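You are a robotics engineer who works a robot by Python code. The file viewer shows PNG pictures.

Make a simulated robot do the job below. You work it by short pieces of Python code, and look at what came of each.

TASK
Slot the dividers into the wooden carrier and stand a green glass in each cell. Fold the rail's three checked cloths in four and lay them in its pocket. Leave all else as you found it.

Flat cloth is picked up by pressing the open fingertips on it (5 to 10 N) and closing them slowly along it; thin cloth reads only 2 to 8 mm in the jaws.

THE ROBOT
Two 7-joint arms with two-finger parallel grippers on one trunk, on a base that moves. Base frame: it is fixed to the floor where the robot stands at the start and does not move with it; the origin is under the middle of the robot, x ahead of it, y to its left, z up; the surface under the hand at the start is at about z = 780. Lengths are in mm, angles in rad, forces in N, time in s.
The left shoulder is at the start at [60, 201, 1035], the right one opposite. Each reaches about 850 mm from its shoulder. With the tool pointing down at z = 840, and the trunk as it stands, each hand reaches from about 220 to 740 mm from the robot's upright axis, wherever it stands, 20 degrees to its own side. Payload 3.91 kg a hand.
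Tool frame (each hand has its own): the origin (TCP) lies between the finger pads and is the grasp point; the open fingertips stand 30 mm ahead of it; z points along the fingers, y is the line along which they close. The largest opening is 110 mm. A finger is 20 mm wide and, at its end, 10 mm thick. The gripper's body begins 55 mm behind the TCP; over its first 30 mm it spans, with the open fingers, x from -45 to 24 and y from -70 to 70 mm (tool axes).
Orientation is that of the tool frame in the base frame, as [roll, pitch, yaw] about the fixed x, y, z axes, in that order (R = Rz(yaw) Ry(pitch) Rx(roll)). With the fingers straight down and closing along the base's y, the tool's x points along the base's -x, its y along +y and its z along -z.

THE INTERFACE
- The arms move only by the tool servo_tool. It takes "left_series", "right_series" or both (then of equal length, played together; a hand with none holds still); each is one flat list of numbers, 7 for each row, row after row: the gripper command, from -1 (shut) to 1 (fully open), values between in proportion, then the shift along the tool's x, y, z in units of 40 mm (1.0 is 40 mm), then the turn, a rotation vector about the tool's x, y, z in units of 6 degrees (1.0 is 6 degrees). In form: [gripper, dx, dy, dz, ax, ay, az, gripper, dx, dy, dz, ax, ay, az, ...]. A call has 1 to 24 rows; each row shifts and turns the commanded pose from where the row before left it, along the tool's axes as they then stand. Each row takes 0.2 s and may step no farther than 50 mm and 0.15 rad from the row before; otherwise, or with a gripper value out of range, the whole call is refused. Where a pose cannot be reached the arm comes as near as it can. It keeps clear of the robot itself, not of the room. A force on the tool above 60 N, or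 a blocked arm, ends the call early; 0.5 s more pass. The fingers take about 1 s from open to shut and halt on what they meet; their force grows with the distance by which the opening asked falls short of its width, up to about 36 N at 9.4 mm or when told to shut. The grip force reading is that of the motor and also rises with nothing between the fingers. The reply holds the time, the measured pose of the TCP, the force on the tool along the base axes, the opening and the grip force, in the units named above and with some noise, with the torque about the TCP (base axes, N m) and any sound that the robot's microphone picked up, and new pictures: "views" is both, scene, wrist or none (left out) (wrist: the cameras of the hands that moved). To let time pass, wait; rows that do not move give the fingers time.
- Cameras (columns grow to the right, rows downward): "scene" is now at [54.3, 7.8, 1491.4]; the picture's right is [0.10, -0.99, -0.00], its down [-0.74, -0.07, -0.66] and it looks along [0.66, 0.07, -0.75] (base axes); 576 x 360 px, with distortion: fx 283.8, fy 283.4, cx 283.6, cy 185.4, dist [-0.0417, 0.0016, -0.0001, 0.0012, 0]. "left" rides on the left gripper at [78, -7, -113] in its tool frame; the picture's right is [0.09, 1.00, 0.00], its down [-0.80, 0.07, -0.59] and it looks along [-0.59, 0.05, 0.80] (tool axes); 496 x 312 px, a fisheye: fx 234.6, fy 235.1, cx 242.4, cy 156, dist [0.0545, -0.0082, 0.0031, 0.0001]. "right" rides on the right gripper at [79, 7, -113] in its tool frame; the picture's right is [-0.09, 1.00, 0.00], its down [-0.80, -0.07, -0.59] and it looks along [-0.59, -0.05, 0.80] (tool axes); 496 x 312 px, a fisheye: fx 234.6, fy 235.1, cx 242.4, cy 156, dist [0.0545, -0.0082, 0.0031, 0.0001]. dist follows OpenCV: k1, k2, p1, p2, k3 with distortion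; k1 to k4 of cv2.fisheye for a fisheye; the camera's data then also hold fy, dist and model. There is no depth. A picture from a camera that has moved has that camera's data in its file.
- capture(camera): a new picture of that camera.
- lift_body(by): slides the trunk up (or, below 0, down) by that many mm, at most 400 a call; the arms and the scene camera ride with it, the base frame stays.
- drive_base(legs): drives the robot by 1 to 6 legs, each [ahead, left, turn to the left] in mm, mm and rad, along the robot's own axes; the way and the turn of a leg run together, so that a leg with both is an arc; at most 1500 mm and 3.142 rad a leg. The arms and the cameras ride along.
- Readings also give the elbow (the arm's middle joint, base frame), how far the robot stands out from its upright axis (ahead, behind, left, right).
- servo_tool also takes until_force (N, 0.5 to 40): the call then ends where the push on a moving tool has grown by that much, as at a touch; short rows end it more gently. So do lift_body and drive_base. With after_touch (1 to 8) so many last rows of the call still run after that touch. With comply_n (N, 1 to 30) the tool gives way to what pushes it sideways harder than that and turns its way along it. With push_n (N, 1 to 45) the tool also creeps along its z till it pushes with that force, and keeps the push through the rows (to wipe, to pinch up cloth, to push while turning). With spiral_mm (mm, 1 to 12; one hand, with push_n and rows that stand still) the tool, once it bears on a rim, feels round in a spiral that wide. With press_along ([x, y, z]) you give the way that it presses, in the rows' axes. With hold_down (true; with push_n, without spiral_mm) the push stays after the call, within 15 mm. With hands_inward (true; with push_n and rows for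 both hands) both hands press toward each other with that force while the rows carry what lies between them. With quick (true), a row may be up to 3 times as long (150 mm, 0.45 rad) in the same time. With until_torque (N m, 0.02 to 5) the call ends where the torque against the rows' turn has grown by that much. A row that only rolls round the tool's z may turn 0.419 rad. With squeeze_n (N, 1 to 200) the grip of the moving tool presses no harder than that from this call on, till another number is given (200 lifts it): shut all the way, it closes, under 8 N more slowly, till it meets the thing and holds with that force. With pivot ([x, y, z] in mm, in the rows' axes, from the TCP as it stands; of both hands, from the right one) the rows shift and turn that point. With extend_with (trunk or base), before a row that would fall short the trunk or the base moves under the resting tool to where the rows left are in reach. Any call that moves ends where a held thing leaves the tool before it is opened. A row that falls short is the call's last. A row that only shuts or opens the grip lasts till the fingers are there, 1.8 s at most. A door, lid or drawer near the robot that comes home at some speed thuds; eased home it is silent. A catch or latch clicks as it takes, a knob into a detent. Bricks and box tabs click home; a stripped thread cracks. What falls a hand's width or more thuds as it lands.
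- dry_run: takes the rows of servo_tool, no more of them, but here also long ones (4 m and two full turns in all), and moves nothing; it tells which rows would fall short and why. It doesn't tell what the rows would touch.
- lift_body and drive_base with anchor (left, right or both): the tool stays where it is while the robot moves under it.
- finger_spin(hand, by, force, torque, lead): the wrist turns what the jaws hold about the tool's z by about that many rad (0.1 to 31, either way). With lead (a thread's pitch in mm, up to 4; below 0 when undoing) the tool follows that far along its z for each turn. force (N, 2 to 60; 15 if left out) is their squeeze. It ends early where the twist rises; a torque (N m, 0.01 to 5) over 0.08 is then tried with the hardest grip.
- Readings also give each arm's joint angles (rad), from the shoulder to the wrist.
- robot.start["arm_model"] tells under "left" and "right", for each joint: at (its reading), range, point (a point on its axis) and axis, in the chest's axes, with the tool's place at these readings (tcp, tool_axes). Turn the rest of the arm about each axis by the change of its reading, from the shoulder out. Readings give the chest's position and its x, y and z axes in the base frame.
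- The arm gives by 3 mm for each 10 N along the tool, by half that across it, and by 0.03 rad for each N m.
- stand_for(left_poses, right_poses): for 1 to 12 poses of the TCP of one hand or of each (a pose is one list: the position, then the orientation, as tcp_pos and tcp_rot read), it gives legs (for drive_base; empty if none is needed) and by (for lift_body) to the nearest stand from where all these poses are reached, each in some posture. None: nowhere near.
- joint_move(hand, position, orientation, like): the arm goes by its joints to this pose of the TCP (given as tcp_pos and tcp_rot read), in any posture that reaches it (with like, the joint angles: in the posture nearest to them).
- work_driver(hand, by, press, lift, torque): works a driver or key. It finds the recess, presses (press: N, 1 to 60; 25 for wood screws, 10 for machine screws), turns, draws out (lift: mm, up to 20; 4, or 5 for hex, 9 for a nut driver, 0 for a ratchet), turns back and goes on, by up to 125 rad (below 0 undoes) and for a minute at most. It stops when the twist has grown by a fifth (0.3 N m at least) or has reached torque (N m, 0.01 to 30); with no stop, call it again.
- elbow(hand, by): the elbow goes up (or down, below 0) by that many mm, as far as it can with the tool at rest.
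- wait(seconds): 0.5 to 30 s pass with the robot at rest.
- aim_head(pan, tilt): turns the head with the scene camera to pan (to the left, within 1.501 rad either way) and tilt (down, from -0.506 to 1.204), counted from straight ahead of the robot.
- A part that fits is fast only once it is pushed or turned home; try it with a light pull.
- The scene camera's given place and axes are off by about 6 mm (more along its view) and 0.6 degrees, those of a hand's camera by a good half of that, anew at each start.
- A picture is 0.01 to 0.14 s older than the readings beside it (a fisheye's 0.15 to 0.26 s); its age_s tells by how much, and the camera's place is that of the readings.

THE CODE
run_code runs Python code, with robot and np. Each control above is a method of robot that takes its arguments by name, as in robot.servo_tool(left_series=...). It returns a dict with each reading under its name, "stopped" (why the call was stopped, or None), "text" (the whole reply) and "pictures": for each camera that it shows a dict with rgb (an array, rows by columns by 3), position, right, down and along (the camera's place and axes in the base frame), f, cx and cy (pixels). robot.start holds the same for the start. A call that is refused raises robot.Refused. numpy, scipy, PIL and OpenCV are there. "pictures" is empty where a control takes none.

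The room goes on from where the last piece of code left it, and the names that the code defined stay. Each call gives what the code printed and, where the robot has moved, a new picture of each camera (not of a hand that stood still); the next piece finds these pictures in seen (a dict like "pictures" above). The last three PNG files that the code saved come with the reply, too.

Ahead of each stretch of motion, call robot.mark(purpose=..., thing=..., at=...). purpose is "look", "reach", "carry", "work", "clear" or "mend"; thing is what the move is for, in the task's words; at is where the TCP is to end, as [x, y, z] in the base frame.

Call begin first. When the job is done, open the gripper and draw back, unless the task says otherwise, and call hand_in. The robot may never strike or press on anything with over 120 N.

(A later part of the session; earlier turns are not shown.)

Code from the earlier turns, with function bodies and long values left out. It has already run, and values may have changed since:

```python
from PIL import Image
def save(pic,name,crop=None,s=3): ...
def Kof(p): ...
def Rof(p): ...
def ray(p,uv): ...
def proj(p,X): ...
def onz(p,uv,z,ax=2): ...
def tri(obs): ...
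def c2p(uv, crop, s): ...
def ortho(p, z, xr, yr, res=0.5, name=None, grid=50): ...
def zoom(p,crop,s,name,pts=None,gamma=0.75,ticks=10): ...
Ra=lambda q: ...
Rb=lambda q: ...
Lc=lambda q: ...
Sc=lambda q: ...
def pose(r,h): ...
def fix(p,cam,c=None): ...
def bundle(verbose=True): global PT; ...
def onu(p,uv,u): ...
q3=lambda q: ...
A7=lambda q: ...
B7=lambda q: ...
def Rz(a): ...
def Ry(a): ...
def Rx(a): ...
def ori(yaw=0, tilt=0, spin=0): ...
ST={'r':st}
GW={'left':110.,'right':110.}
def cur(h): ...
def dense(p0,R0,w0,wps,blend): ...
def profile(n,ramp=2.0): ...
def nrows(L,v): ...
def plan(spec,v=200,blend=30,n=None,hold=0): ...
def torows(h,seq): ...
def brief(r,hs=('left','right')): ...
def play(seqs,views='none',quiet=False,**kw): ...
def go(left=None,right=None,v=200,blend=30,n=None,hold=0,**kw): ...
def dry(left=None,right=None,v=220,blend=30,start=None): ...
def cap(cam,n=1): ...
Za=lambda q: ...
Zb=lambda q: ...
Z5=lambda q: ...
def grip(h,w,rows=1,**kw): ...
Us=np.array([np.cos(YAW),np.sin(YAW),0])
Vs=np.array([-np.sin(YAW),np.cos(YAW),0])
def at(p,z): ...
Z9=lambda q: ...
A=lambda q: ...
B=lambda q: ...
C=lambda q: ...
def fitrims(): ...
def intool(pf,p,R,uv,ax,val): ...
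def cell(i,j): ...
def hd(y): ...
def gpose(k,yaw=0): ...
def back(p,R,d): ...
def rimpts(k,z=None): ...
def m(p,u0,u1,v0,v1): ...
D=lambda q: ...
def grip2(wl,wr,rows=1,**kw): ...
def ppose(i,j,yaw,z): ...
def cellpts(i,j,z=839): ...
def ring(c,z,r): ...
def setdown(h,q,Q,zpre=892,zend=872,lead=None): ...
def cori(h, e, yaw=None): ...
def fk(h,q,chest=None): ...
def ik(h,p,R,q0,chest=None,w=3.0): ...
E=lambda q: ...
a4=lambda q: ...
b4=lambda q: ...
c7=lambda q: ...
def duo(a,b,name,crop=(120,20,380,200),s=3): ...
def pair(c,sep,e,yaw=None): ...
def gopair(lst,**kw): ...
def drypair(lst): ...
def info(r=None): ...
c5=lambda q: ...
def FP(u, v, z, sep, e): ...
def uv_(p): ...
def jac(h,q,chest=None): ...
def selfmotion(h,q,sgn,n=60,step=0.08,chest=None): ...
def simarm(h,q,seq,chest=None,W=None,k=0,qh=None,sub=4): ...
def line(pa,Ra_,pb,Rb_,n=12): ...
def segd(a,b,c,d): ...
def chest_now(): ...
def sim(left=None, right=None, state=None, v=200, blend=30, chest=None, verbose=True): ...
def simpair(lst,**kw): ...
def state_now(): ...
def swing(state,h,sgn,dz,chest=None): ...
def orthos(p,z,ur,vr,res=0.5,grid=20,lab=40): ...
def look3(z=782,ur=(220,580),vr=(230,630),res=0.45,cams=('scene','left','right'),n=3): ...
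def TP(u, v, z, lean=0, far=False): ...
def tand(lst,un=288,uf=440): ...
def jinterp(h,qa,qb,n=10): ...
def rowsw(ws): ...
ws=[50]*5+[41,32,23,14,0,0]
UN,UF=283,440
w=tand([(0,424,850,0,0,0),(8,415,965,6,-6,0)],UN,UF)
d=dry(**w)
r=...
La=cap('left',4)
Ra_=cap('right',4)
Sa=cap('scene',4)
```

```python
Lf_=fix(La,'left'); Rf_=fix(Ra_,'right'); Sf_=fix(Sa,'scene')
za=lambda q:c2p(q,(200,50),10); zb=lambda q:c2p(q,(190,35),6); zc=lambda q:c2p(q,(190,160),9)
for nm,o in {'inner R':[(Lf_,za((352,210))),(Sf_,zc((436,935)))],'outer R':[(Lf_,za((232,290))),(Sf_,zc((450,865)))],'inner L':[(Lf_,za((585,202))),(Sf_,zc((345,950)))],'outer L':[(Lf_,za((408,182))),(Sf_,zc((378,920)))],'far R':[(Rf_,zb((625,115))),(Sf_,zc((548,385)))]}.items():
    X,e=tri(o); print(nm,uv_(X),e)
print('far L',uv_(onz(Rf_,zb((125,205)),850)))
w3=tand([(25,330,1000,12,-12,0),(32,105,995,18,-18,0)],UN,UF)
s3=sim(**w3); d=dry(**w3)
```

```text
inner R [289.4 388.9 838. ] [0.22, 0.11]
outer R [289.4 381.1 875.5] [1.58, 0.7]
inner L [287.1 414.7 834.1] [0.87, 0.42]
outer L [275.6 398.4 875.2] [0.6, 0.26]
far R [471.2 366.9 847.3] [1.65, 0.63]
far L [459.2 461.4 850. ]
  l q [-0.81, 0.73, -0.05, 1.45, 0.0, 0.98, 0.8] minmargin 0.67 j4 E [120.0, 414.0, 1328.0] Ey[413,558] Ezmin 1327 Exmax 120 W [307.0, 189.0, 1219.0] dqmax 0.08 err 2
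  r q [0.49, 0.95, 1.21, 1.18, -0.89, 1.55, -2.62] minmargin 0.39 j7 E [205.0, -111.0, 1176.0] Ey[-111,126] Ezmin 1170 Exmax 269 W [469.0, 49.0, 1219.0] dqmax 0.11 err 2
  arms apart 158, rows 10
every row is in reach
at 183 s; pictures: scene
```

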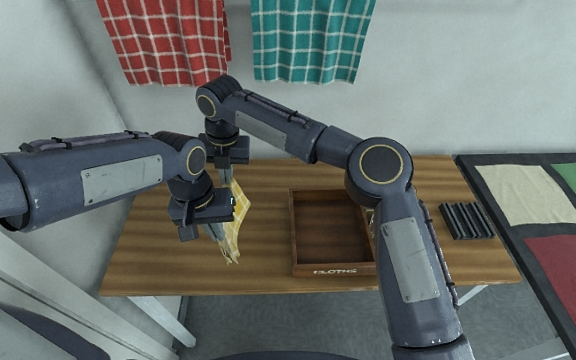

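```python
def pk(ll,lr): return [(28,330,925,ll,lr-5,0),(32,235,895,ll,lr-5,0),(32,150,855,ll,lr,0),(32,112,812,ll,lr,0),(32,92,804,ll,lr,0)]
for dz in (None,-70):
  for ll,lr in ((0,0),(8,0),(15,3)):
    print('--',dz,ll,lr); s0=state_now() if dz is None else swing(state_now(),'right',-1,dz)
    sim(**tand(pk(ll,lr),UN,UF),state=s0)
for ll,lr in ((0,0),(8,0),(15,3)): dry(**tand(pk(ll,lr),UN,UF))
```

```text
-- None 0 0
  l q [-0.87, 1.19, -0.11, 1.33, -0.17, 0.89, 0.97] minmargin 0.66 j4 E [167.0, 299.0, 1236.0] Ey[299,552] Ezmin 1235 Exmax 167 W [310.0, 103.0, 1039.0] dqmax 0.11 err 2
  r q [0.42, 1.14, 0.88, 1.36, -1.22, 1.29, -2.46] minmargin 0.43 j6 E [242.0, -89.0, 1127.0] Ey[-89,131] Ezmin 1126 Exmax 276 W [467.0, 108.0, 1040.0] dqmax 0.09 err 2
  arms apart 105, rows 12
-- None 8 0
  l q [-0.82, 1.13, -0.11, 1.45, -0.08, 0.72, 0.87] minmargin 0.66 j4 E [171.0, 319.0, 1248.0] Ey[319,553] Ezmin 1248 Exmax 170 W [309.0, 136.0, 1037.0] dqmax 0.11 err 2
  r q [0.42, 1.14, 0.88, 1.36, -1.22, 1.29, -2.46] minmargin 0.43 j6 E [242.0, -89.0, 1127.0] Ey[-89,129] Ezmin 1126 Exmax 276 W [467.0, 108.0, 1040.0] dqmax 0.10 err 2
  arms apart 130, rows 11
-- None 15 3
  l q [-0.78, 1.09, -0.1, 1.54, 0.03, 0.57, 0.74] minmargin 0.65 j4 E [177.0, 337.0, 1255.0] Ey[337,555] Ezmin 1255 Exmax 176 W [308.0, 164.0, 1031.0] dqmax 0.11 err 2
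  r q [0.39, 1.13, 0.85, 1.36, -1.24, 1.31, -2.43] minmargin 0.42 j6 E [246.0, -80.0, 1131.0] Ey[-79,131] Ezmin 1130 Exmax 276 W [467.0, 121.0, 1040.0] dqmax 0.10 err 2
  arms apart 143, rows 11
-- -70 0 0
swing right [-0.27, 1.49, 1.56, 0.82, -1.62, 1.84, -2.11] [ 288.  151. 1091.]
  l q [-0.87, 1.19, -0.11, 1.33, -0.17, 0.89, 0.97] minmargin 0.66 j4 E [167.0, 299.0, 1236.0] Ey[299,552] Ezmin 1235 Exmax 167 W [310.0, 103.0, 1039.0] dqmax 0.11 err 2
  r q [0.58, 1.51, 1.47, 1.36, -1.74, 1.73, -2.42] minmargin 0.17 j6 E [244.0, -104.0, 991.0] Ey[-104,139] Ezmin 991 Exmax 299 W [467.0, 108.0, 1040.0] dqmax 0.10 err 2
  arms apart 104, rows 12
-- -70 8 0
swing right [-0.27, 1.49, 1.56, 0.82, -1.62, 1.84, -2.11] [ 288.  151. 1091.]
  l q [-0.82, 1.13, -0.11, 1.45, -0.08, 0.72, 0.87] minmargin 0.66 j4 E [171.0, 319.0, 1248.0] Ey[319,553] Ezmin 1248 Exmax 170 W [309.0, 136.0, 1037.0] dqmax 0.11 err 2
  r q [0.58, 1.51, 1.47, 1.36, -1.74, 1.73, -2.42] minmargin 0.17 j6 E [244.0, -104.0, 991.0] Ey[-104,137] Ezmin 991 Exmax 299 W [467.0, 108.0, 1040.0] dqmax 0.11 err 2
  arms apart 128, rows 11
-- -70 15 3
swing right [-0.27, 1.49, 1.56, 0.82, -1.62, 1.84, -2.11] [ 288.  151. 1091.]
  l q [-0.78, 1.09, -0.1, 1.54, 0.03, 0.57, 0.74] minmargin 0.65 j4 E [177.0, 337.0, 1255.0] Ey[337,555] Ezmin 1255 Exmax 176 W [308.0, 164.0, 1031.0] dqmax 0.11 err 2
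  r q [0.56, 1.5, 1.44, 1.36, -1.76, 1.74, -2.4] minmargin 0.16 j6 E [248.0, -98.0, 997.0] Ey[-98,139] Ezmin 996 Exmax 299 W [467.0, 121.0, 1040.0] dqmax 0.11 err 2
  arms apart 140, rows 11
every row is in reach
every row is in reach
every row is in reach
at 183 s; pictures: scene
```

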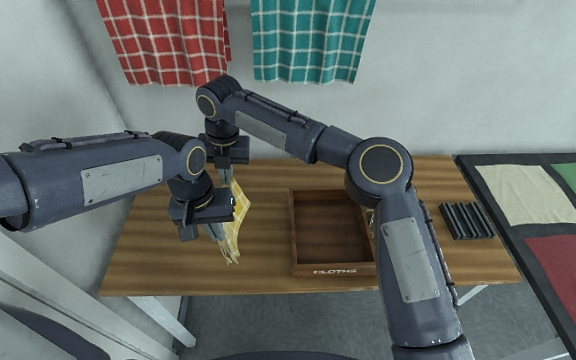

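```python
w=tand([(30,335,925,8,-3,0),(35,235,895,8,-3,0),(35,150,858,8,0,0),(35,112,818,8,2,0),(35,100,810,8,2,0)],UN,UF)
robot.mark(purpose="carry",thing="yellow checked cloth",at=w['right'][-1][0].tolist())
r=go(**w,v=130,blend=30,hold=1); info()
```

```text
left pos [315.4 114.9 841.1] rot [-2.998, 0.003, -3.112] F [0.3, -0.1, 0.0] T [0.05, 0.03, -0.01] w 2.8 gf 35.5
right pos [471.4 118.6 838.9] rot [3.115, 0.002, 0.033] F [0.0, -0.1, 0.3] T [0.03, 0.04, 0.0] w 2.2 gf 31.9
t 187.1 stopped None ["left joints allow a turn about the tool's z of: [4.538, -2.793]", "right joints allow a turn about the tool's z of: [6.283, -0.524]", 'stops so far: 1']
J [-0.813, 1.094, -0.115, 1.47, -0.084, 0.716, 0.852] [0.382, 1.15, 0.89, 1.342, -1.241, 1.328, -2.423] E [170.0, 327.0, 1256.0] [248.0, -80.0, 1126.0] base [-94.0, 275.3, -0.003] out [670.0, 290.0, 300.0, 440.0] chest [-94.5, 277.9, 1035.0]
at 187 s; pictures: scene, right, left
```

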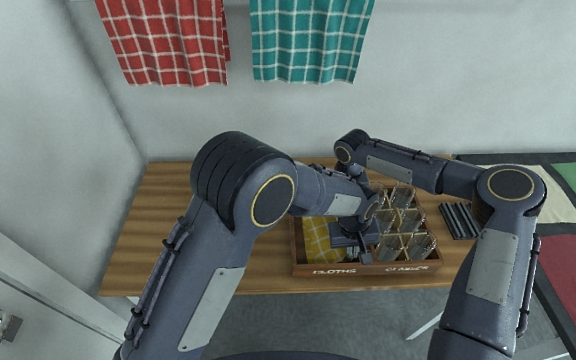

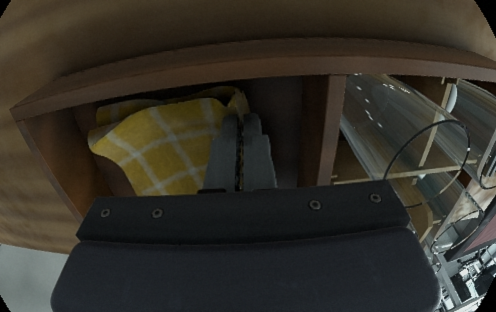

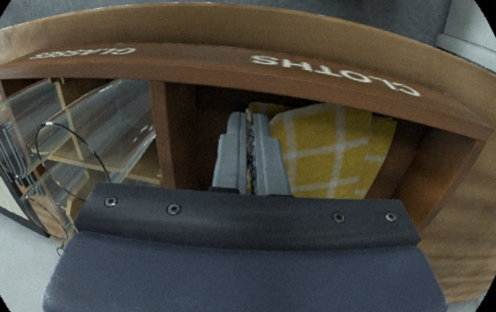

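```python
robot.mark(purpose="clear",thing="yellow checked cloth",at=TP(475,110,930,0,True)[0].tolist())
r=go(**tand([(35,99,805,8,2,0)],UN,UF),v=60,quiet=True)
r=grip2(18,18)
w=tand([(35,85,816,8,2,18),(35,85,860,8,0,18),(35,105,935,10,-4,18)],UN,UF)
r=go(**w,v=120,blend=10,hold=1); info()
La=cap('left',4); Ra_=cap('right',4); Sa=cap('scene',4)
Image.fromarray(orthos(fix(La,'left'),795,(260,540),(30,270),0.3)).save('a.png'); Image.fromarray(orthos(fix(Ra_,'right'),795,(260,540),(30,270),0.3)).save('b.png')
```

```text
left pos [313.6 113.2 835.2] rot [-3.004, 0.0, -3.103] F [0.4, 0.0, 0.3] T [0.0, 0.05, 0.0] w 17.9 gf 0.1
right pos [470.9 116.3 835.2] rot [3.1, -0.005, 0.033] F [0.0, -0.1, 0.1] T [0.03, 0.01, 0.0] w 18.2 gf 0.0
t 188.7 stopped None ["left joints allow a turn about the tool's z of: [4.538, -2.793]", "right joints allow a turn about the tool's z of: [6.283, -0.524]", 'stops so far: 1']
left pos [314.6 121.4 964.3] rot [-2.965, 0.0, -3.108] F [0.3, -0.2, 0.0] T [0.03, 0.04, -0.01] w 17.9 gf 0.1
right pos [471.4 118.7 965.4] rot [-3.067, 0.002, 0.035] F [-0.1, 0.1, -0.2] T [0.0, -0.01, -0.01] w 18.2 gf 0.0
t 190.8 stopped None ["left joints allow a turn about the tool's z of: [4.363, -2.793]", "right joints allow a turn about the tool's z of: [6.109, -0.524]", 'stops so far: 1']
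J [-0.846, 0.862, -0.101, 1.429, -0.063, 0.969, 0.85] [0.374, 0.974, 1.033, 1.255, -1.04, 1.506, -2.527] E [134.0, 374.0, 1307.0] [222.0, -85.0, 1178.0] base [-94.0, 275.3, -0.003] out [670.0, 290.0, 300.0, 440.0] chest [-94.6, 277.9, 1034.4]
at 191 s; pictures: scene, right, left, a.png, b.png
```

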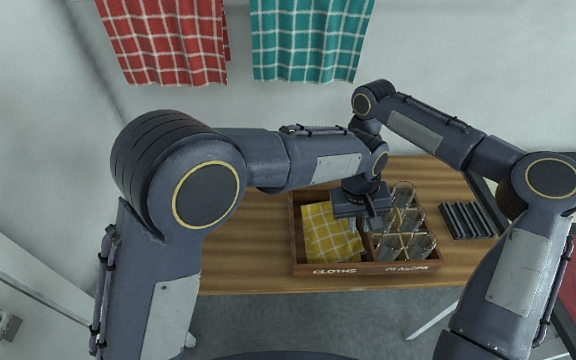

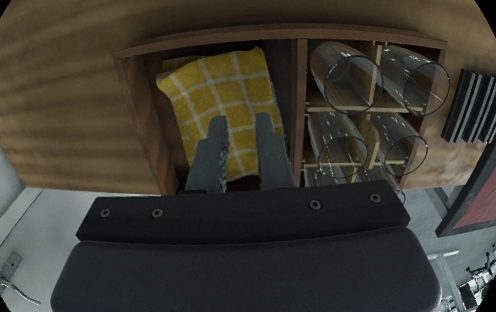

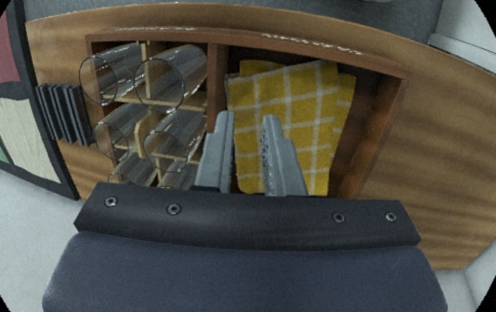

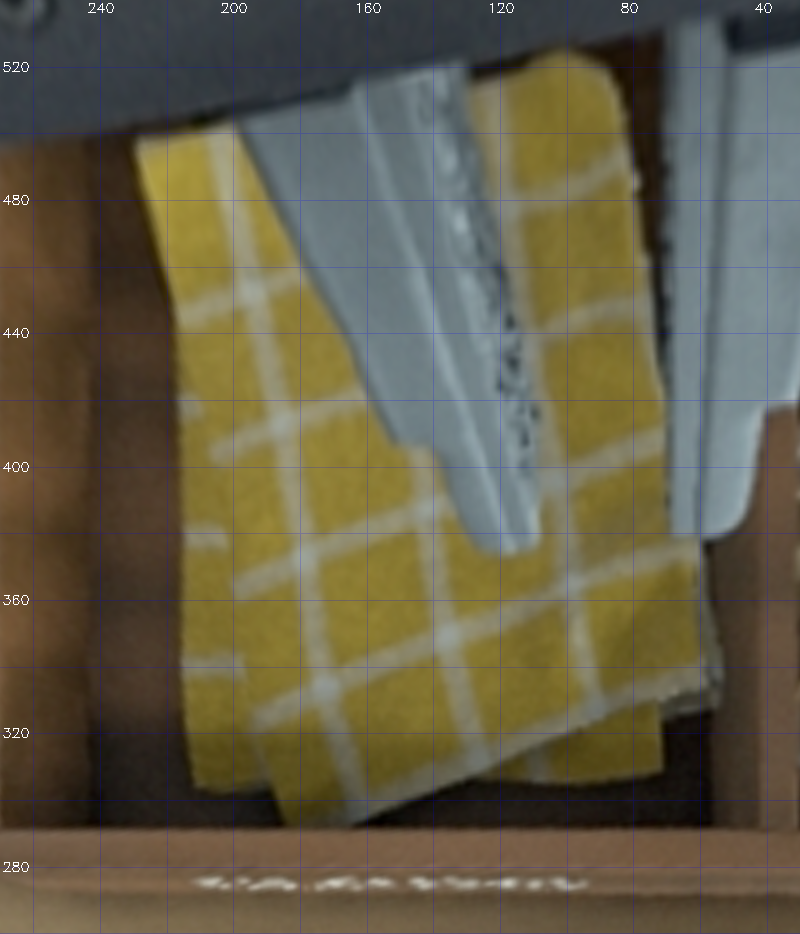

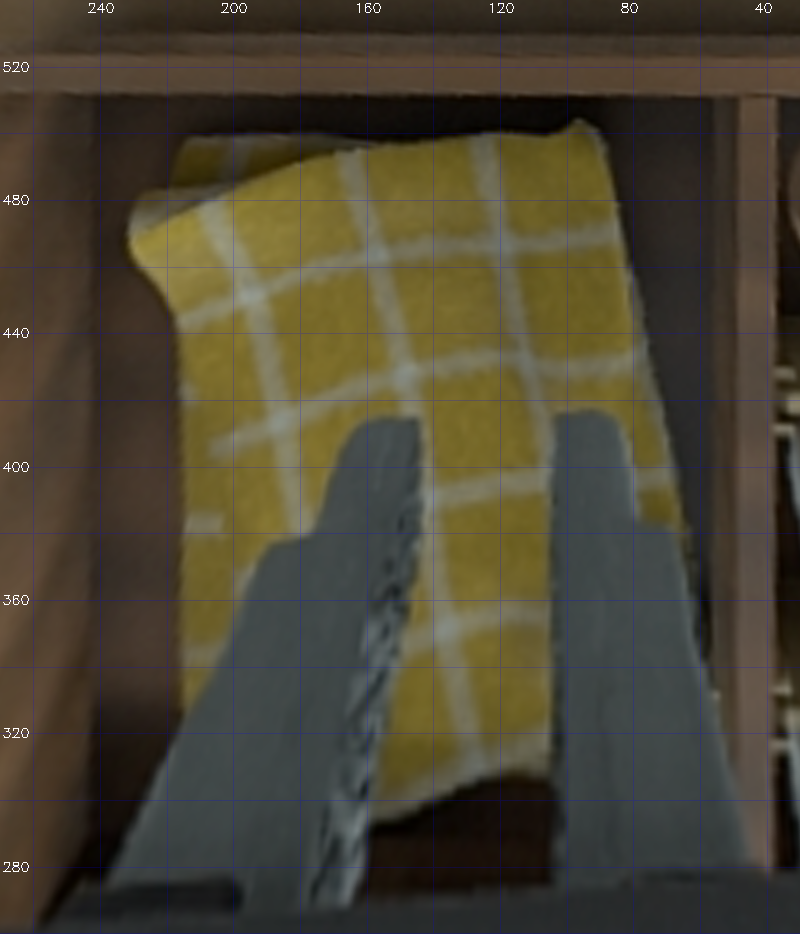

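```python
robot.mark(purpose="work",thing="yellow checked cloth",at=TP(330,180,797)[0].tolist())
w=[TP(316,158,850)+(18,),TP(316,158,806)+(18,)]
sim(left=w)
r=go(left=w,v=170,blend=20,quiet=True)
r=go(left=[TP(316,158,788)],n=6,until_force=2)
La=cap('left',3); Image.fromarray(orthos(fix(La,'left'),795,(260,440),(30,270),0.3)).save('a.png')
```

```text
l q [-0.83, 1.06, -0.18, 1.56, -0.15, 0.78, 0.87] minmargin 1.00 j2 E [163.0, 332.0, 1265.0] Ey[331,370] Ezmin 1265 Exmax 163 W [309.0, 169.0, 1042.0] dqmax 0.05 err 2
  arms apart 142, rows 6
left pos [310.1 168.5 823.6] rot [3.142, 0.002, -3.11] F [0.2, 0.0, 1.6] T [-0.02, 0.0, 0.0] w 17.9 gf 0.0
t 194.1 stopped stopped in row 6 (left hand): the force on the tool changed by as much as was asked; the commanded pose now lies on the row's line, as far along as the tool got ["left joints allow a turn about the tool's z of: [4.538, -2.967]", 'stops so far: 1', "stopped in row 6 (left hand): the force on the tool changed by as much as was asked; the commanded pose now lies on the row's line, as far along as the tool got"]
at 194 s; pictures: scene, left, a.png
```

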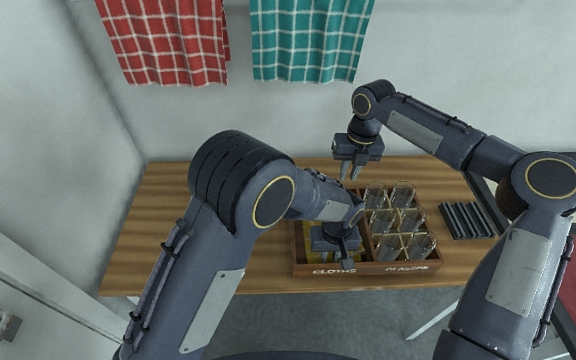

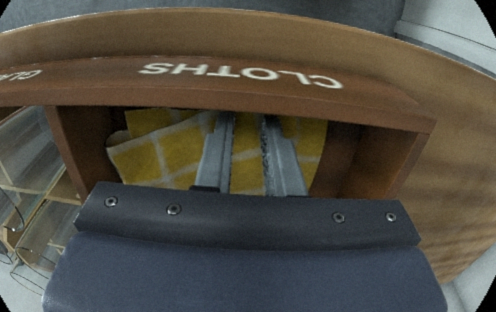

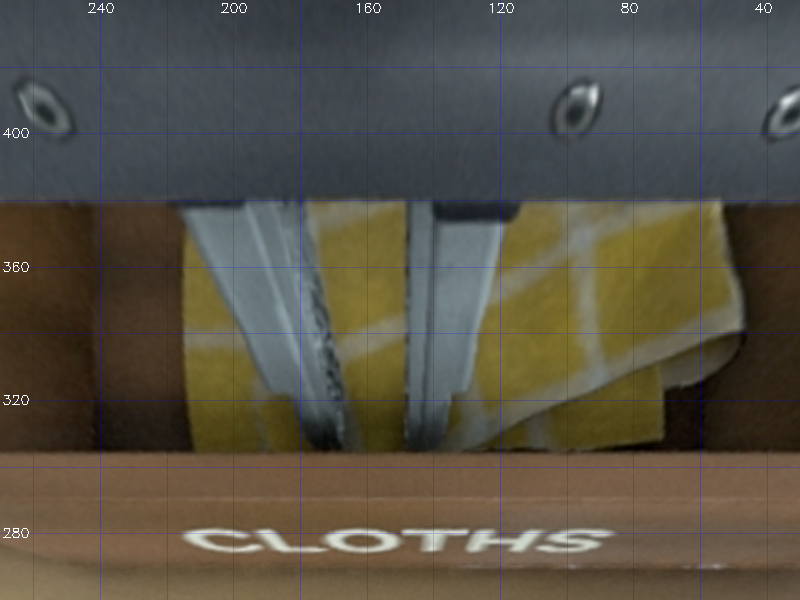

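```python
p,R=cur('left'); q=p+14*Us+22*Vs
r=go(left=[(q,R)],v=45,hold=1)
robot.mark(purpose="clear",thing="yellow checked cloth",at=at(q,960).tolist())
r=go(left=[(at(q,955),R)],v=170,hold=1)
La=cap('left',4); Ra_=cap('right',4); Sa=cap('scene',4)
Image.fromarray(orthos(fix(La,'left'),795,(260,540),(30,270),0.3)).save('a.png'); Image.fromarray(orthos(fix(Ra_,'right'),795,(260,540),(30,270),0.3)).save('b.png')
```

```text
left pos [323.6 190.5 823.3] rot [-3.14, 0.002, -3.108] F [-0.2, -1.0, 2.4] T [0.01, 0.02, -0.02] w 17.9 gf 0.1
t 195.3 stopped None ["left joints allow a turn about the tool's z of: [4.538, -2.967]", 'stops so far: 1']
left pos [323.9 190.6 955.2] rot [-3.142, -0.007, -3.108] F [0.2, -0.2, 0.1] T [0.03, 0.01, 0.0] w 17.9 gf 0.1
t 197.1 stopped None ["left joints allow a turn about the tool's z of: [4.363, -2.967]", 'stops so far: 1']
at 197 s; pictures: scene, left, a.png, b.png
```

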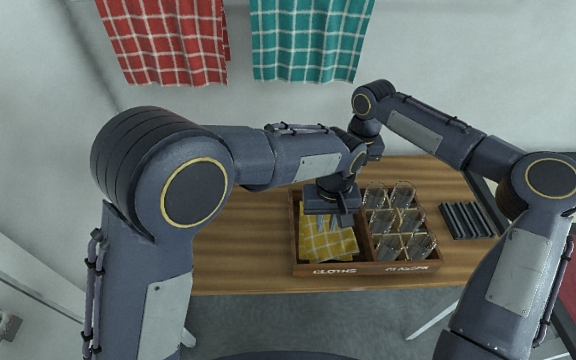

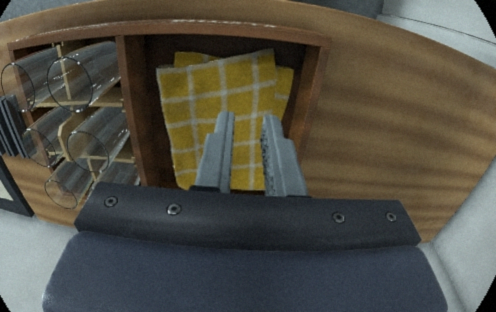

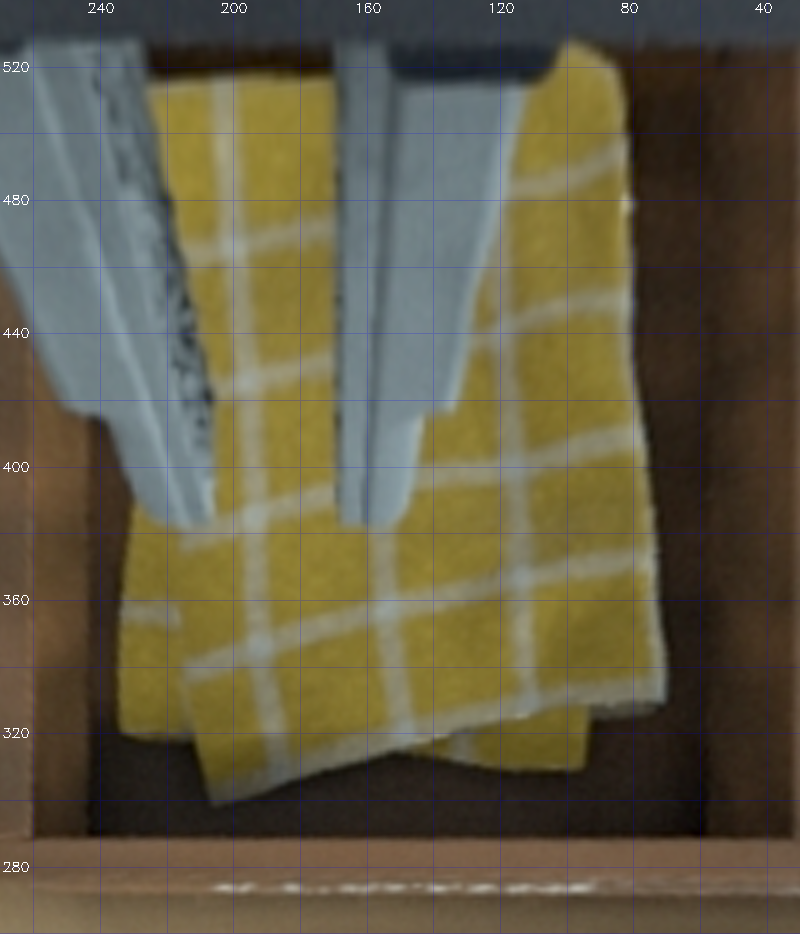

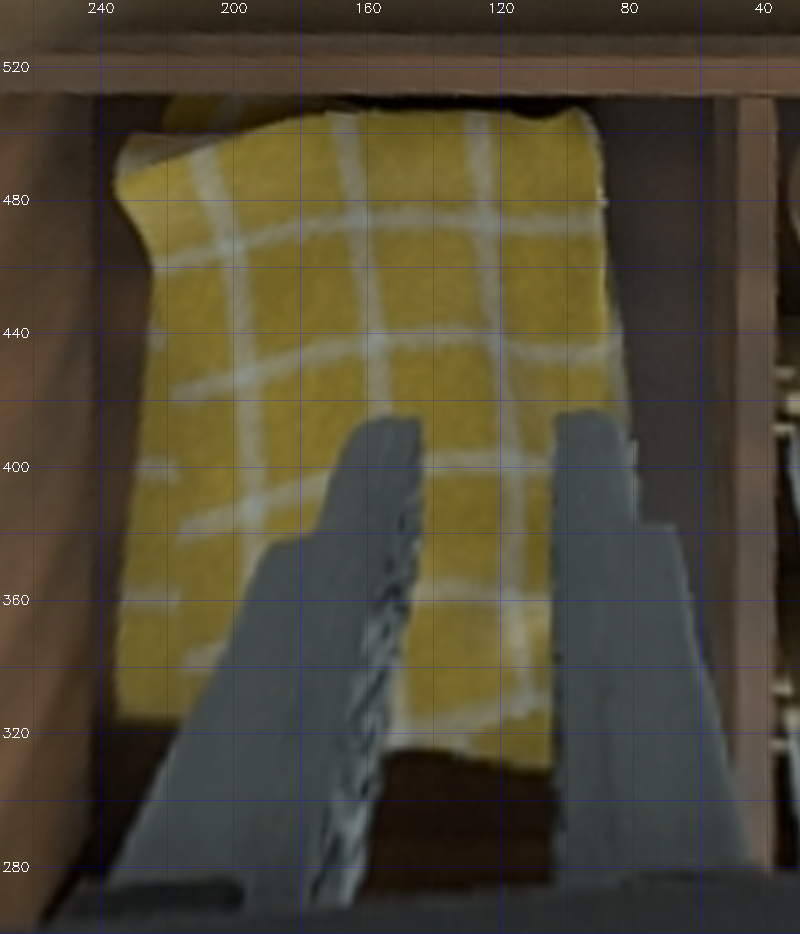

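```python
def cycle(v0,sep=222,ee=(20,0,-25)):
    g=[FP(648,v0,1138,sep,35)]
    pull=[FP(545,v0,1200,sep+6,ee[0]),FP(420,v0,1245,232,ee[1]),FP(295,v0,1245,234,ee[2])]
    st_=[FP(285,430,1225,234,-40),FP(290,435,1175,234,-45)]
    p1=[FP(310,435,1146,234,-45),FP(355,435,1115,234,-50),FP(528,435,942,234,-65)]
    p2=[FP(478,435,940,234,-65),FP(390,435,878,234,-72),FP(332,435,818,234,-77),FP(306,435,797,234,-77)]
    return g,pull,st_,p1,p2
def hovers(v0,sep=222): return pair(*FP(592,v0,1115,sep,35))
ch=chest_now()
hl,hr=hovers(210)
for dzt in (0,100):
    chest=(ch[0]+[0,0,dzt],ch[1])
    for nm,ql,qr in (('neg',[-0.3,0.9,0,1.5,0.1,-1.4,-1.8],[0.1,0.9,0.5,1.5,-0.3,-1.4,-1.8]),('negR+',[-0.3,0.9,0,1.5,0.1,-1.4,-1.8],[0.3,1.0,0.9,1.5,-0.7,-1.4,-2.0]),('pos',[-0.1,0.9,0.5,1.5,-2.6,1.4,1.0],[0.3,1.0,0.9,1.5,-2.6,1.4,0.8])):
        a,ea_=ik('left',*hl,np.array(ql),chest); b,eb_=ik('right',*hr,np.array(qr),chest)
        print('=====',dzt,nm,a.round(2).tolist(),b.round(2).tolist(),round(ea_),round(eb_),fk('left',a,chest)[2][3].round(),fk('right',b,chest)[2][3].round())
        s={'left':(a,*hl),'right':(b,*hr)}
        g,pull,st_,p1,p2=cycle(210)
        s=simpair(g+pull,state=s,chest=chest); s=simpair(st_,state=s,chest=chest); s=simpair(p1+p2,state=s,chest=chest)
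```

```text
===== 0 neg [-0.33, 1.03, -0.09, 1.61, 0.11, -1.65, -1.96] [0.17, 0.95, 0.3, 1.67, -0.35, -1.54, -2.05] 0 0 [ 239.  449. 1229.] [ 234.  -36. 1202.]
  l q [-2.5, -0.23, -1.15, 2.05, 1.7, -1.5, -3.09] minmargin -0.25 j1 E [27.0, 635.0, 1328.0] Ey[449,642] Ezmin 1223 Exmax 243 W [61.0, 325.0, 1320.0] dqmax 1.84 err 17
  r q [1.05, -1.04, 0.64, 2.07, 0.99, 0.86, -2.37] minmargin 0.20 j7 E [-182.0, 256.0, 1282.0] Ey[-48,255] Ezmin 1197 Exmax 240 W [79.0, 96.0, 1344.0] dqmax 0.85 err 0
  arms apart 186, rows 14
  l q [-2.12, -0.99, -0.53, 2.15, 1.76, -2.13, -3.5] minmargin -0.50 j7 E [113.0, 769.0, 1127.0] Ey[648,768] Ezmin 1127 Exmax 143 W [86.0, 523.0, 1317.0] dqmax 0.24 err 42
  r q [1.19, -1.4, 1.03, 1.74, 0.98, 1.28, -1.69] minmargin 0.06 j2 E [-161.0, 348.0, 1194.0] Ey[265,347] Ezmin 1193 Exmax -160 W [113.0, 322.0, 1341.0] dqmax 0.12 err 0
  arms apart 159, rows 9
  l q [-2.3, -0.59, -2.48, 2.25, 1.75, -0.58, -3.78] minmargin -0.84 j7 E [91.0, 706.0, 1252.0] Ey[701,765] Ezmin 936 Exmax 188 W [235.0, 556.0, 1019.0] dqmax 1.07 err 22
  r q [1.61, -1.47, 1.99, 1.91, 1.3, 0.82, -1.85] minmargin 0.00 j2 E [-22.0, 380.0, 1183.0] Ey[351,379] Ezmin 1173 Exmax 95 W [242.0, 326.0, 1026.0] dqmax 0.13 err 0
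  arms apart 167, rows 17
===== 0 negR+ [-0.33, 1.03, -0.09, 1.61, 0.11, -1.65, -1.96] [0.43, 1.07, 0.68, 1.67, -0.56, -1.42, -2.29] 0 0 [ 239.  449. 1229.] [ 232.  -96. 1144.]
  l q [-2.5, -0.23, -1.15, 2.05, 1.7, -1.5, -3.09] minmargin -0.25 j1 E [27.0, 635.0, 1328.0] Ey[449,642] Ezmin 1223 Exmax 243 W [61.0, 325.0, 1320.0] dqmax 1.84 err 17
  r q [0.8, -0.88, 0.67, 2.07, 0.64, 0.65, -2.09] minmargin 0.48 j4 E [-218.0, 180.0, 1300.0] Ey[-105,179] Ezmin 1142 Exmax 240 W [79.0, 96.0, 1344.0] dqmax 0.33 err 0
  arms apart 216, rows 14
  l q [-2.12, -0.99, -0.53, 2.15, 1.76, -2.13, -3.5] minmargin -0.50 j7 E [113.0, 769.0, 1127.0] Ey[648,768] Ezmin 1127 Exmax 143 W [86.0, 523.0, 1317.0] dqmax 0.24 err 42
  r q [1.09, -1.21, 1.21, 1.74, 0.74, 1.11, -1.53] minmargin 0.26 j2 E [-182.0, 299.0, 1243.0] Ey[190,299] Ezmin 1243 Exmax -182 W [113.0, 322.0, 1341.0] dqmax 0.10 err 0
  arms apart 170, rows 9
  l q [-2.3, -0.59, -2.48, 2.25, 1.75, -0.58, -3.78] minmargin -0.84 j7 E [91.0, 706.0, 1252.0] Ey[701,765] Ezmin 936 Exmax 188 W [235.0, 556.0, 1019.0] dqmax 1.07 err 22
  r q [1.65, -1.39, 2.06, 1.91, 1.22, 0.74, -1.81] minmargin 0.07 j2 E [-11.0, 368.0, 1204.0] Ey[303,367] Ezmin 1202 Exmax 96 W [242.0, 326.0, 1026.0] dqmax 0.13 err 0
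  arms apart 175, rows 17
===== 0 pos [-0.51, 1.07, -0.35, 1.61, -2.86, 1.61, 1.35] [-0.58, 1.13, -0.8, 1.66, -2.86, 1.57, 1.82] 0 0 [ 223.  397. 1237.] [ 219.  183. 1227.]
  l q [-1.25, -0.08, -0.08, 1.97, -1.25, 1.27, -0.16] minmargin 0.00 j5 E [-43.0, 620.0, 1342.0] Ey[395,619] Ezmin 1230 Exmax 227 W [71.0, 330.0, 1344.0] dqmax 0.26 err 0
  r q [-0.32, 1.63, -3.44, 2.07, -3.59, 2.35, 4.48] minmargin -1.95 j7 E [284.0, 181.0, 1051.0] Ey[180,351] Ezmin 837 Exmax 284 W [132.0, 121.0, 1317.0] dqmax 2.15 err 68
  arms apart 123, rows 14
  l q [-1.17, -0.64, -0.43, 2.02, -1.04, 1.35, -0.86] minmargin 0.62 j6 E [-113.0, 747.0, 1226.0] Ey[632,747] Ezmin 1225 Exmax -48 W [105.0, 556.0, 1341.0] dqmax 0.13 err 0
  r q [-0.76, 1.82, -3.49, 1.6, -3.83, 2.44, 4.76] minmargin -1.76 j7 E [202.0, 316.0, 1033.0] Ey[189,315] Ezmin 1032 Exmax 280 W [175.0, 332.0, 1343.0] dqmax 0.08 err 63
  arms apart 198, rows 9
  l q [-1.84, -1.13, -1.76, 2.25, -1.74, 1.3, -0.58] minmargin 0.00 j1 E [46.0, 806.0, 1069.0] Ey[666,805] Ezmin 1068 Exmax 150 W [234.0, 560.0, 1026.0] dqmax 0.41 err 0
  r q [-0.59, 2.51, -3.18, 1.58, -3.61, 2.2, 4.97] minmargin -1.97 j7 E [131.0, 273.0, 817.0] Ey[260,312] Ezmin 816 Exmax 236 W [333.0, 345.0, 1044.0] dqmax 0.20 err 87
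  arms apart 225, rows 17
===== 100 neg [-0.27, 1.28, -0.11, 1.51, 0.09, -1.79, -1.9] [0.2, 1.19, 0.22, 1.57, -0.44, -1.69, -2.02] 0 0 [ 277.  430. 1255.] [ 270.  -26. 1230.]
  l q [-0.75, -0.03, 0.35, 2.26, 1.74, -1.11, -2.95] minmargin 0.05 j7 E [-41.0, 601.0, 1450.0] Ey[431,600] Ezmin 1254 Exmax 277 W [71.0, 330.0, 1344.0] dqmax 0.27 err 0
  r q [0.89, -0.94, 0.76, 2.39, 1.17, 0.47, -2.6] minmargin 0.13 j7 E [-208.0, 208.0, 1395.0] Ey[-54,207] Ezmin 1229 Exmax 272 W [79.0, 96.0, 1344.0] dqmax 0.56 err 0
  arms apart 215, rows 14
  l q [-2.83, 0.35, -2.58, 2.53, 1.67, -0.45, -3.19] minmargin -0.75 j1 E [-144.0, 556.0, 1446.0] Ey[555,622] Ezmin 1436 Exmax -34 W [104.0, 471.0, 1276.0] dqmax 1.66 err 71
  r q [1.09, -1.45, 1.27, 1.99, 1.06, 1.01, -1.69] minmargin 0.01 j2 E [-191.0, 343.0, 1274.0] Ey[224,343] Ezmin 1273 Exmax -190 W [113.0, 322.0, 1341.0] dqmax 0.17 err 0
  arms apart 138, rows 9
  l q [-2.6, -1.06, -2.8, 2.1, 1.01, -0.65, -3.0] minmargin -0.56 j1 E [218.0, 677.0, 1238.0] Ey[571,677] Ezmin 1237 Exmax 218 W [254.0, 495.0, 987.0] dqmax 0.31 err 75
  r q [1.87, -1.47, 2.37, 1.86, 1.35, 0.41, -1.94] minmargin 0.00 j2 E [63.0, 366.0, 1278.0] Ey[346,379] Ezmin 1270 Exmax 114 W [242.0, 326.0, 1026.0] dqmax 0.13 err 0
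  arms apart 157, rows 17
===== 100 negR+ [-0.27, 1.28, -0.11, 1.51, 0.09, -1.79, -1.9] [0.45, 1.29, 0.59, 1.57, -0.71, -1.54, -2.25] 0 0 [ 277.  430. 1255.] [ 255.  -89. 1172.]
  l q [-0.75, -0.03, 0.35, 2.26, 1.74, -1.11, -2.95] minmargin 0.05 j7 E [-41.0, 601.0, 1450.0] Ey[431,600] Ezmin 1254 Exmax 277 W [71.0, 330.0, 1344.0] dqmax 0.27 err 0
  r q [0.6, -0.74, 0.71, 2.39, 0.46, 0.23, -1.95] minmargin 0.23 j4 E [-225.0, 111.0, 1413.0] Ey[-121,111] Ezmin 1173 Exmax 262 W [79.0, 96.0, 1344.0] dqmax 0.34 err 0
  arms apart 222, rows 14
  l q [-2.83, 0.35, -2.58, 2.53, 1.67, -0.45, -3.19] minmargin -0.75 j1 E [-144.0, 556.0, 1446.0] Ey[555,622] Ezmin 1436 Exmax -34 W [104.0, 471.0, 1276.0] dqmax 1.66 err 71
  r q [1.03, -1.15, 1.48, 1.99, 0.68, 0.74, -1.41] minmargin 0.28 j4 E [-195.0, 277.0, 1356.0] Ey[126,276] Ezmin 1352 Exmax -195 W [113.0, 322.0, 1341.0] dqmax 0.15 err 0
  arms apart 138, rows 9
  l q [-2.6, -1.06, -2.8, 2.1, 1.01, -0.65, -3.0] minmargin -0.56 j1 E [218.0, 677.0, 1238.0] Ey[571,677] Ezmin 1237 Exmax 218 W [254.0, 495.0, 987.0] dqmax 0.31 err 75
  r q [1.96, -1.39, 2.49, 1.86, 1.15, 0.29, -1.82] minmargin 0.07 j3 E [91.0, 343.0, 1298.0] Ey[282,344] Ezmin 1292 Exmax 123 W [242.0, 326.0, 1026.0] dqmax 0.16 err 0
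  arms apart 157, rows 17
===== 100 pos [-0.42, 1.31, -0.32, 1.51, -2.86, 1.76, 1.4] [-0.4, 1.32, -0.64, 1.57, -2.86, 1.74, 1.76] 0 0 [ 263.  384. 1262.] [ 264.  167. 1258.]
  l q [-1.11, -0.03, -0.01, 2.26, -1.4, 1.12, 0.19] minmargin 0.00 j5 E [-38.0, 602.0, 1450.0] Ey[383,602] Ezmin 1259 Exmax 263 W [71.0, 330.0, 1344.0] dqmax 0.26 err 0
  r q [-0.69, 4.55, -1.42, 2.99, -2.51, 0.46, 5.46] minmargin -2.76 j7 E [-295.0, -103.0, 1011.0] Ey[-103,303] Ezmin 919 Exmax 265 W [-31.0, 24.0, 1118.0] dqmax 3.44 err 175
  arms apart 114, rows 14
  l q [-0.99, -0.67, -0.54, 2.32, -1.14, 1.03, -0.78] minmargin 0.32 j4 E [-149.0, 736.0, 1323.0] Ey[616,739] Ezmin 1316 Exmax -46 W [105.0, 556.0, 1341.0] dqmax 0.18 err 0
  r q [3.13, 4.7, -0.49, 1.94, 22.12, 2.72, -20.67] minmargin -19.26 j5 E [301.0, 81.0, 1132.0] Ey[-196,152] Ezmin 982 Exmax 300 W [190.0, 121.0, 1420.0] dqmax 23.11 err 241
  arms apart 222, rows 9
  l q [-1.92, -1.21, -2.15, 2.18, -2.04, 1.07, -0.46] minmargin 0.02 j1 E [73.0, 799.0, 1145.0] Ey[626,799] Ezmin 1144 Exmax 151 W [234.0, 560.0, 1026.0] dqmax 0.62 err 0
  r q [3.4, 3.82, -0.46, 1.88, 21.9, 2.34, -20.42] minmargin -19.17 j5 E [167.0, 116.0, 868.0] Ey[80,115] Ezmin 868 Exmax 300 W [345.0, 116.0, 1125.0] dqmax 0.28 err 249
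  arms apart 400, rows 17
at 197 s; pictures: none, as the robot has not moved
```

```python
def cycle(v0,vc=432,e1=20,e2=-15,u2=490,e3=-55):
    g=[FP(648,v0,1138,222,35)]
    pull=[FP(560,v0,1190,226,e1),FP(u2,v0,1240,232,e2)]
    st_=[FP(480,vc-10,1232,234,e3+10),FP(472,vc,1174,234,e3)]
    p1=[FP(453,vc,1146,234,e3-3),FP(408,vc,1115,234,e3-10),FP(235,vc,942,234,-88)]
    p2=[FP(282,vc,940,234,-92),FP(368,vc,878,234,-98),FP(426,vc,818,234,-102),FP(452,vc,797,234,-104)]
    return g,pull,st_,p1,p2
for dzt in (0,):
    chest=(ch[0]+[0,0,dzt],ch[1])
    for nm,ql,qr in (('pos/neg',[-0.5,1.07,-0.35,1.6,-2.8,1.6,1.35],[0.1,0.9,0.3,1.6,-0.3,-1.5,-2.0]),('neg/neg+',[-0.45,1.03,-0.3,1.6,0.3,-1.6,-1.8],[0.43,1.07,0.68,1.67,-0.56,-1.42,-2.29]),('pos in/neg++',[-0.7,1.15,-0.6,1.6,-2.6,1.6,1.5],[0.55,1.2,0.95,1.67,-0.75,-1.3,-2.4])):
        a,ea_=ik('left',*hl,np.array(ql),chest); b,eb_=ik('right',*hr,np.array(qr),chest)
        print('=====',dzt,nm,a.round(2).tolist(),b.round(2).tolist(),round(ea_),round(eb_),fk('left',a,chest)[2][3].round(),fk('right',b,chest)[2][3].round())
        s={'left':(a,*hl),'right':(b,*hr)}
        g,pull,st_,p1,p2=cycle(210)
        s=simpair(g+pull,state=s,chest=chest); s=simpair(st_,state=s,chest=chest); s=simpair(p1+p2,state=s,chest=chest)
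```

```text
===== 0 pos/neg [-0.52, 1.07, -0.36, 1.61, -2.85, 1.61, 1.36] [0.14, 0.95, 0.25, 1.67, -0.33, -1.55, -2.02] 0 0 [ 222.  394. 1237.] [ 234.  -28. 1207.]
  l q [-0.97, 0.25, -0.36, 1.75, -1.61, 0.69, 0.01] minmargin 0.00 j5 E [13.0, 525.0, 1366.0] Ey[395,525] Ezmin 1230 Exmax 227 W [252.0, 335.0, 1301.0] dqmax 0.29 err 0
  r q [-1.61, 0.55, -1.69, 1.82, 1.45, 0.18, -2.85] minmargin 0.00 j7 E [-43.0, 145.0, 1365.0] Ey[-40,145] Ezmin 1201 Exmax 240 W [260.0, 103.0, 1301.0] dqmax 1.56 err 0
  arms apart 221, rows 12
  l q [-0.52, 0.14, -0.48, 1.43, -0.33, 0.99, -1.49] minmargin 0.91 j4 E [7.0, 572.0, 1357.0] Ey[535,582] Ezmin 1356 Exmax 8 W [318.0, 560.0, 1366.0] dqmax 0.28 err 0
  r q [-1.35, 1.19, -1.76, 1.11, 0.94, 1.32, -1.59] minmargin 0.36 j7 E [34.0, 321.0, 1257.0] Ey[189,320] Ezmin 1257 Exmax 34 W [326.0, 326.0, 1367.0] dqmax 0.30 err 0
  arms apart 218, rows 9
  l q [-0.07, 0.99, -0.44, 1.22, -0.02, 1.16, -1.69] minmargin 0.49 j4 E [247.0, 523.0, 1216.0] Ey[522,603] Ezmin 1215 Exmax 246 W [490.0, 566.0, 1025.0] dqmax 0.16 err 0
  r q [-0.81, 1.62, -1.27, 0.85, 1.06, 1.57, -1.54] minmargin 0.44 j2 E [196.0, 312.0, 1102.0] Ey[311,358] Ezmin 1101 Exmax 196 W [498.0, 332.0, 1025.0] dqmax 0.17 err 0
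  arms apart 152, rows 17
===== 0 neg/neg+ [-0.49, 1.06, -0.31, 1.61, 0.25, -1.62, -1.82] [0.43, 1.07, 0.68, 1.67, -0.56, -1.42, -2.29] 0 0 [ 225.  405. 1237.] [ 232.  -96. 1144.]
  l q [1.05, -1.88, 3.42, 1.78, -0.26, -3.07, -2.95] minmargin -1.07 j6 E [-196.0, 182.0, 1033.0] Ey[182,521] Ezmin 1032 Exmax 231 W [-194.0, 258.0, 730.0] dqmax 5.29 err 743
  r q [-1.61, 0.55, -1.69, 1.82, 1.45, 0.18, -2.85] minmargin 0.01 j7 E [-43.0, 145.0, 1365.0] Ey[-104,144] Ezmin 1142 Exmax 240 W [260.0, 103.0, 1301.0] dqmax 2.15 err 0
  arms apart 190, rows 12
  l q [0.99, -2.51, 5.31, 2.22, -1.1, -3.78, -3.19] minmargin -2.75 j3 E [-147.0, 230.0, 836.0] Ey[176,229] Ezmin 830 Exmax 93 W [-317.0, 417.0, 1019.0] dqmax 0.33 err 730
  r q [-1.35, 1.19, -1.76, 1.11, 0.94, 1.32, -1.59] minmargin 0.36 j7 E [34.0, 321.0, 1257.0] Ey[189,320] Ezmin 1257 Exmax 34 W [326.0, 326.0, 1367.0] dqmax 0.30 err 0
  arms apart 169, rows 9
  l q [0.78, -3.11, 5.07, 1.69, -2.82, -4.59, -4.18] minmargin -2.82 j3 E [-43.0, 358.0, 720.0] Ey[233,357] Ezmin 719 Exmax -42 W [-323.0, 494.0, 713.0] dqmax 0.17 err 808
  r q [-0.81, 1.62, -1.27, 0.85, 1.06, 1.57, -1.54] minmargin 0.44 j2 E [196.0, 312.0, 1102.0] Ey[311,358] Ezmin 1101 Exmax 196 W [498.0, 332.0, 1025.0] dqmax 0.17 err 0
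  arms apart 221, rows 17
===== 0 pos in/neg++ [-0.69, 1.15, -0.62, 1.61, -2.69, 1.54, 1.53] [0.57, 1.21, 0.93, 1.67, -0.69, -1.3, -2.46] 0 0 [ 202.  340. 1231.] [ 227. -127. 1089.]
  l q [-1.32, 0.32, -0.81, 1.75, -1.51, 0.56, 0.01] minmargin 0.14 j5 E [-8.0, 492.0, 1371.0] Ey[342,491] Ezmin 1223 Exmax 212 W [252.0, 335.0, 1301.0] dqmax 0.36 err 0
  r q [-1.6, 0.56, -1.69, 1.82, 1.45, 0.18, -2.86] minmargin 0.00 j7 E [-43.0, 145.0, 1365.0] Ey[-139,145] Ezmin 1089 Exmax 238 W [260.0, 103.0, 1301.0] dqmax 2.30 err 0
  arms apart 221, rows 12
  l q [-0.78, 0.17, -0.8, 1.43, -0.24, 0.98, -1.55] minmargin 0.91 j4 E [6.0, 555.0, 1361.0] Ey[505,574] Ezmin 1358 Exmax 6 W [318.0, 560.0, 1366.0] dqmax 0.29 err 0
  r q [-1.35, 1.19, -1.76, 1.11, 0.94, 1.32, -1.59] minmargin 0.36 j7 E [34.0, 321.0, 1257.0] Ey[190,320] Ezmin 1257 Exmax 34 W [326.0, 326.0, 1367.0] dqmax 0.30 err 0
  arms apart 210, rows 9
  l q [-0.16, 1.04, -0.62, 1.22, 0.16, 1.16, -1.8] minmargin 0.49 j4 E [252.0, 492.0, 1213.0] Ey[491,611] Ezmin 1212 Exmax 251 W [490.0, 566.0, 1025.0] dqmax 0.21 err 0
  r q [-0.81, 1.62, -1.27, 0.85, 1.06, 1.57, -1.54] minmargin 0.44 j2 E [196.0, 312.0, 1102.0] Ey[311,358] Ezmin 1101 Exmax 196 W [498.0, 332.0, 1025.0] dqmax 0.17 err 0
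  arms apart 135, rows 17
at 197 s; pictures: none, as the robot has not moved
```

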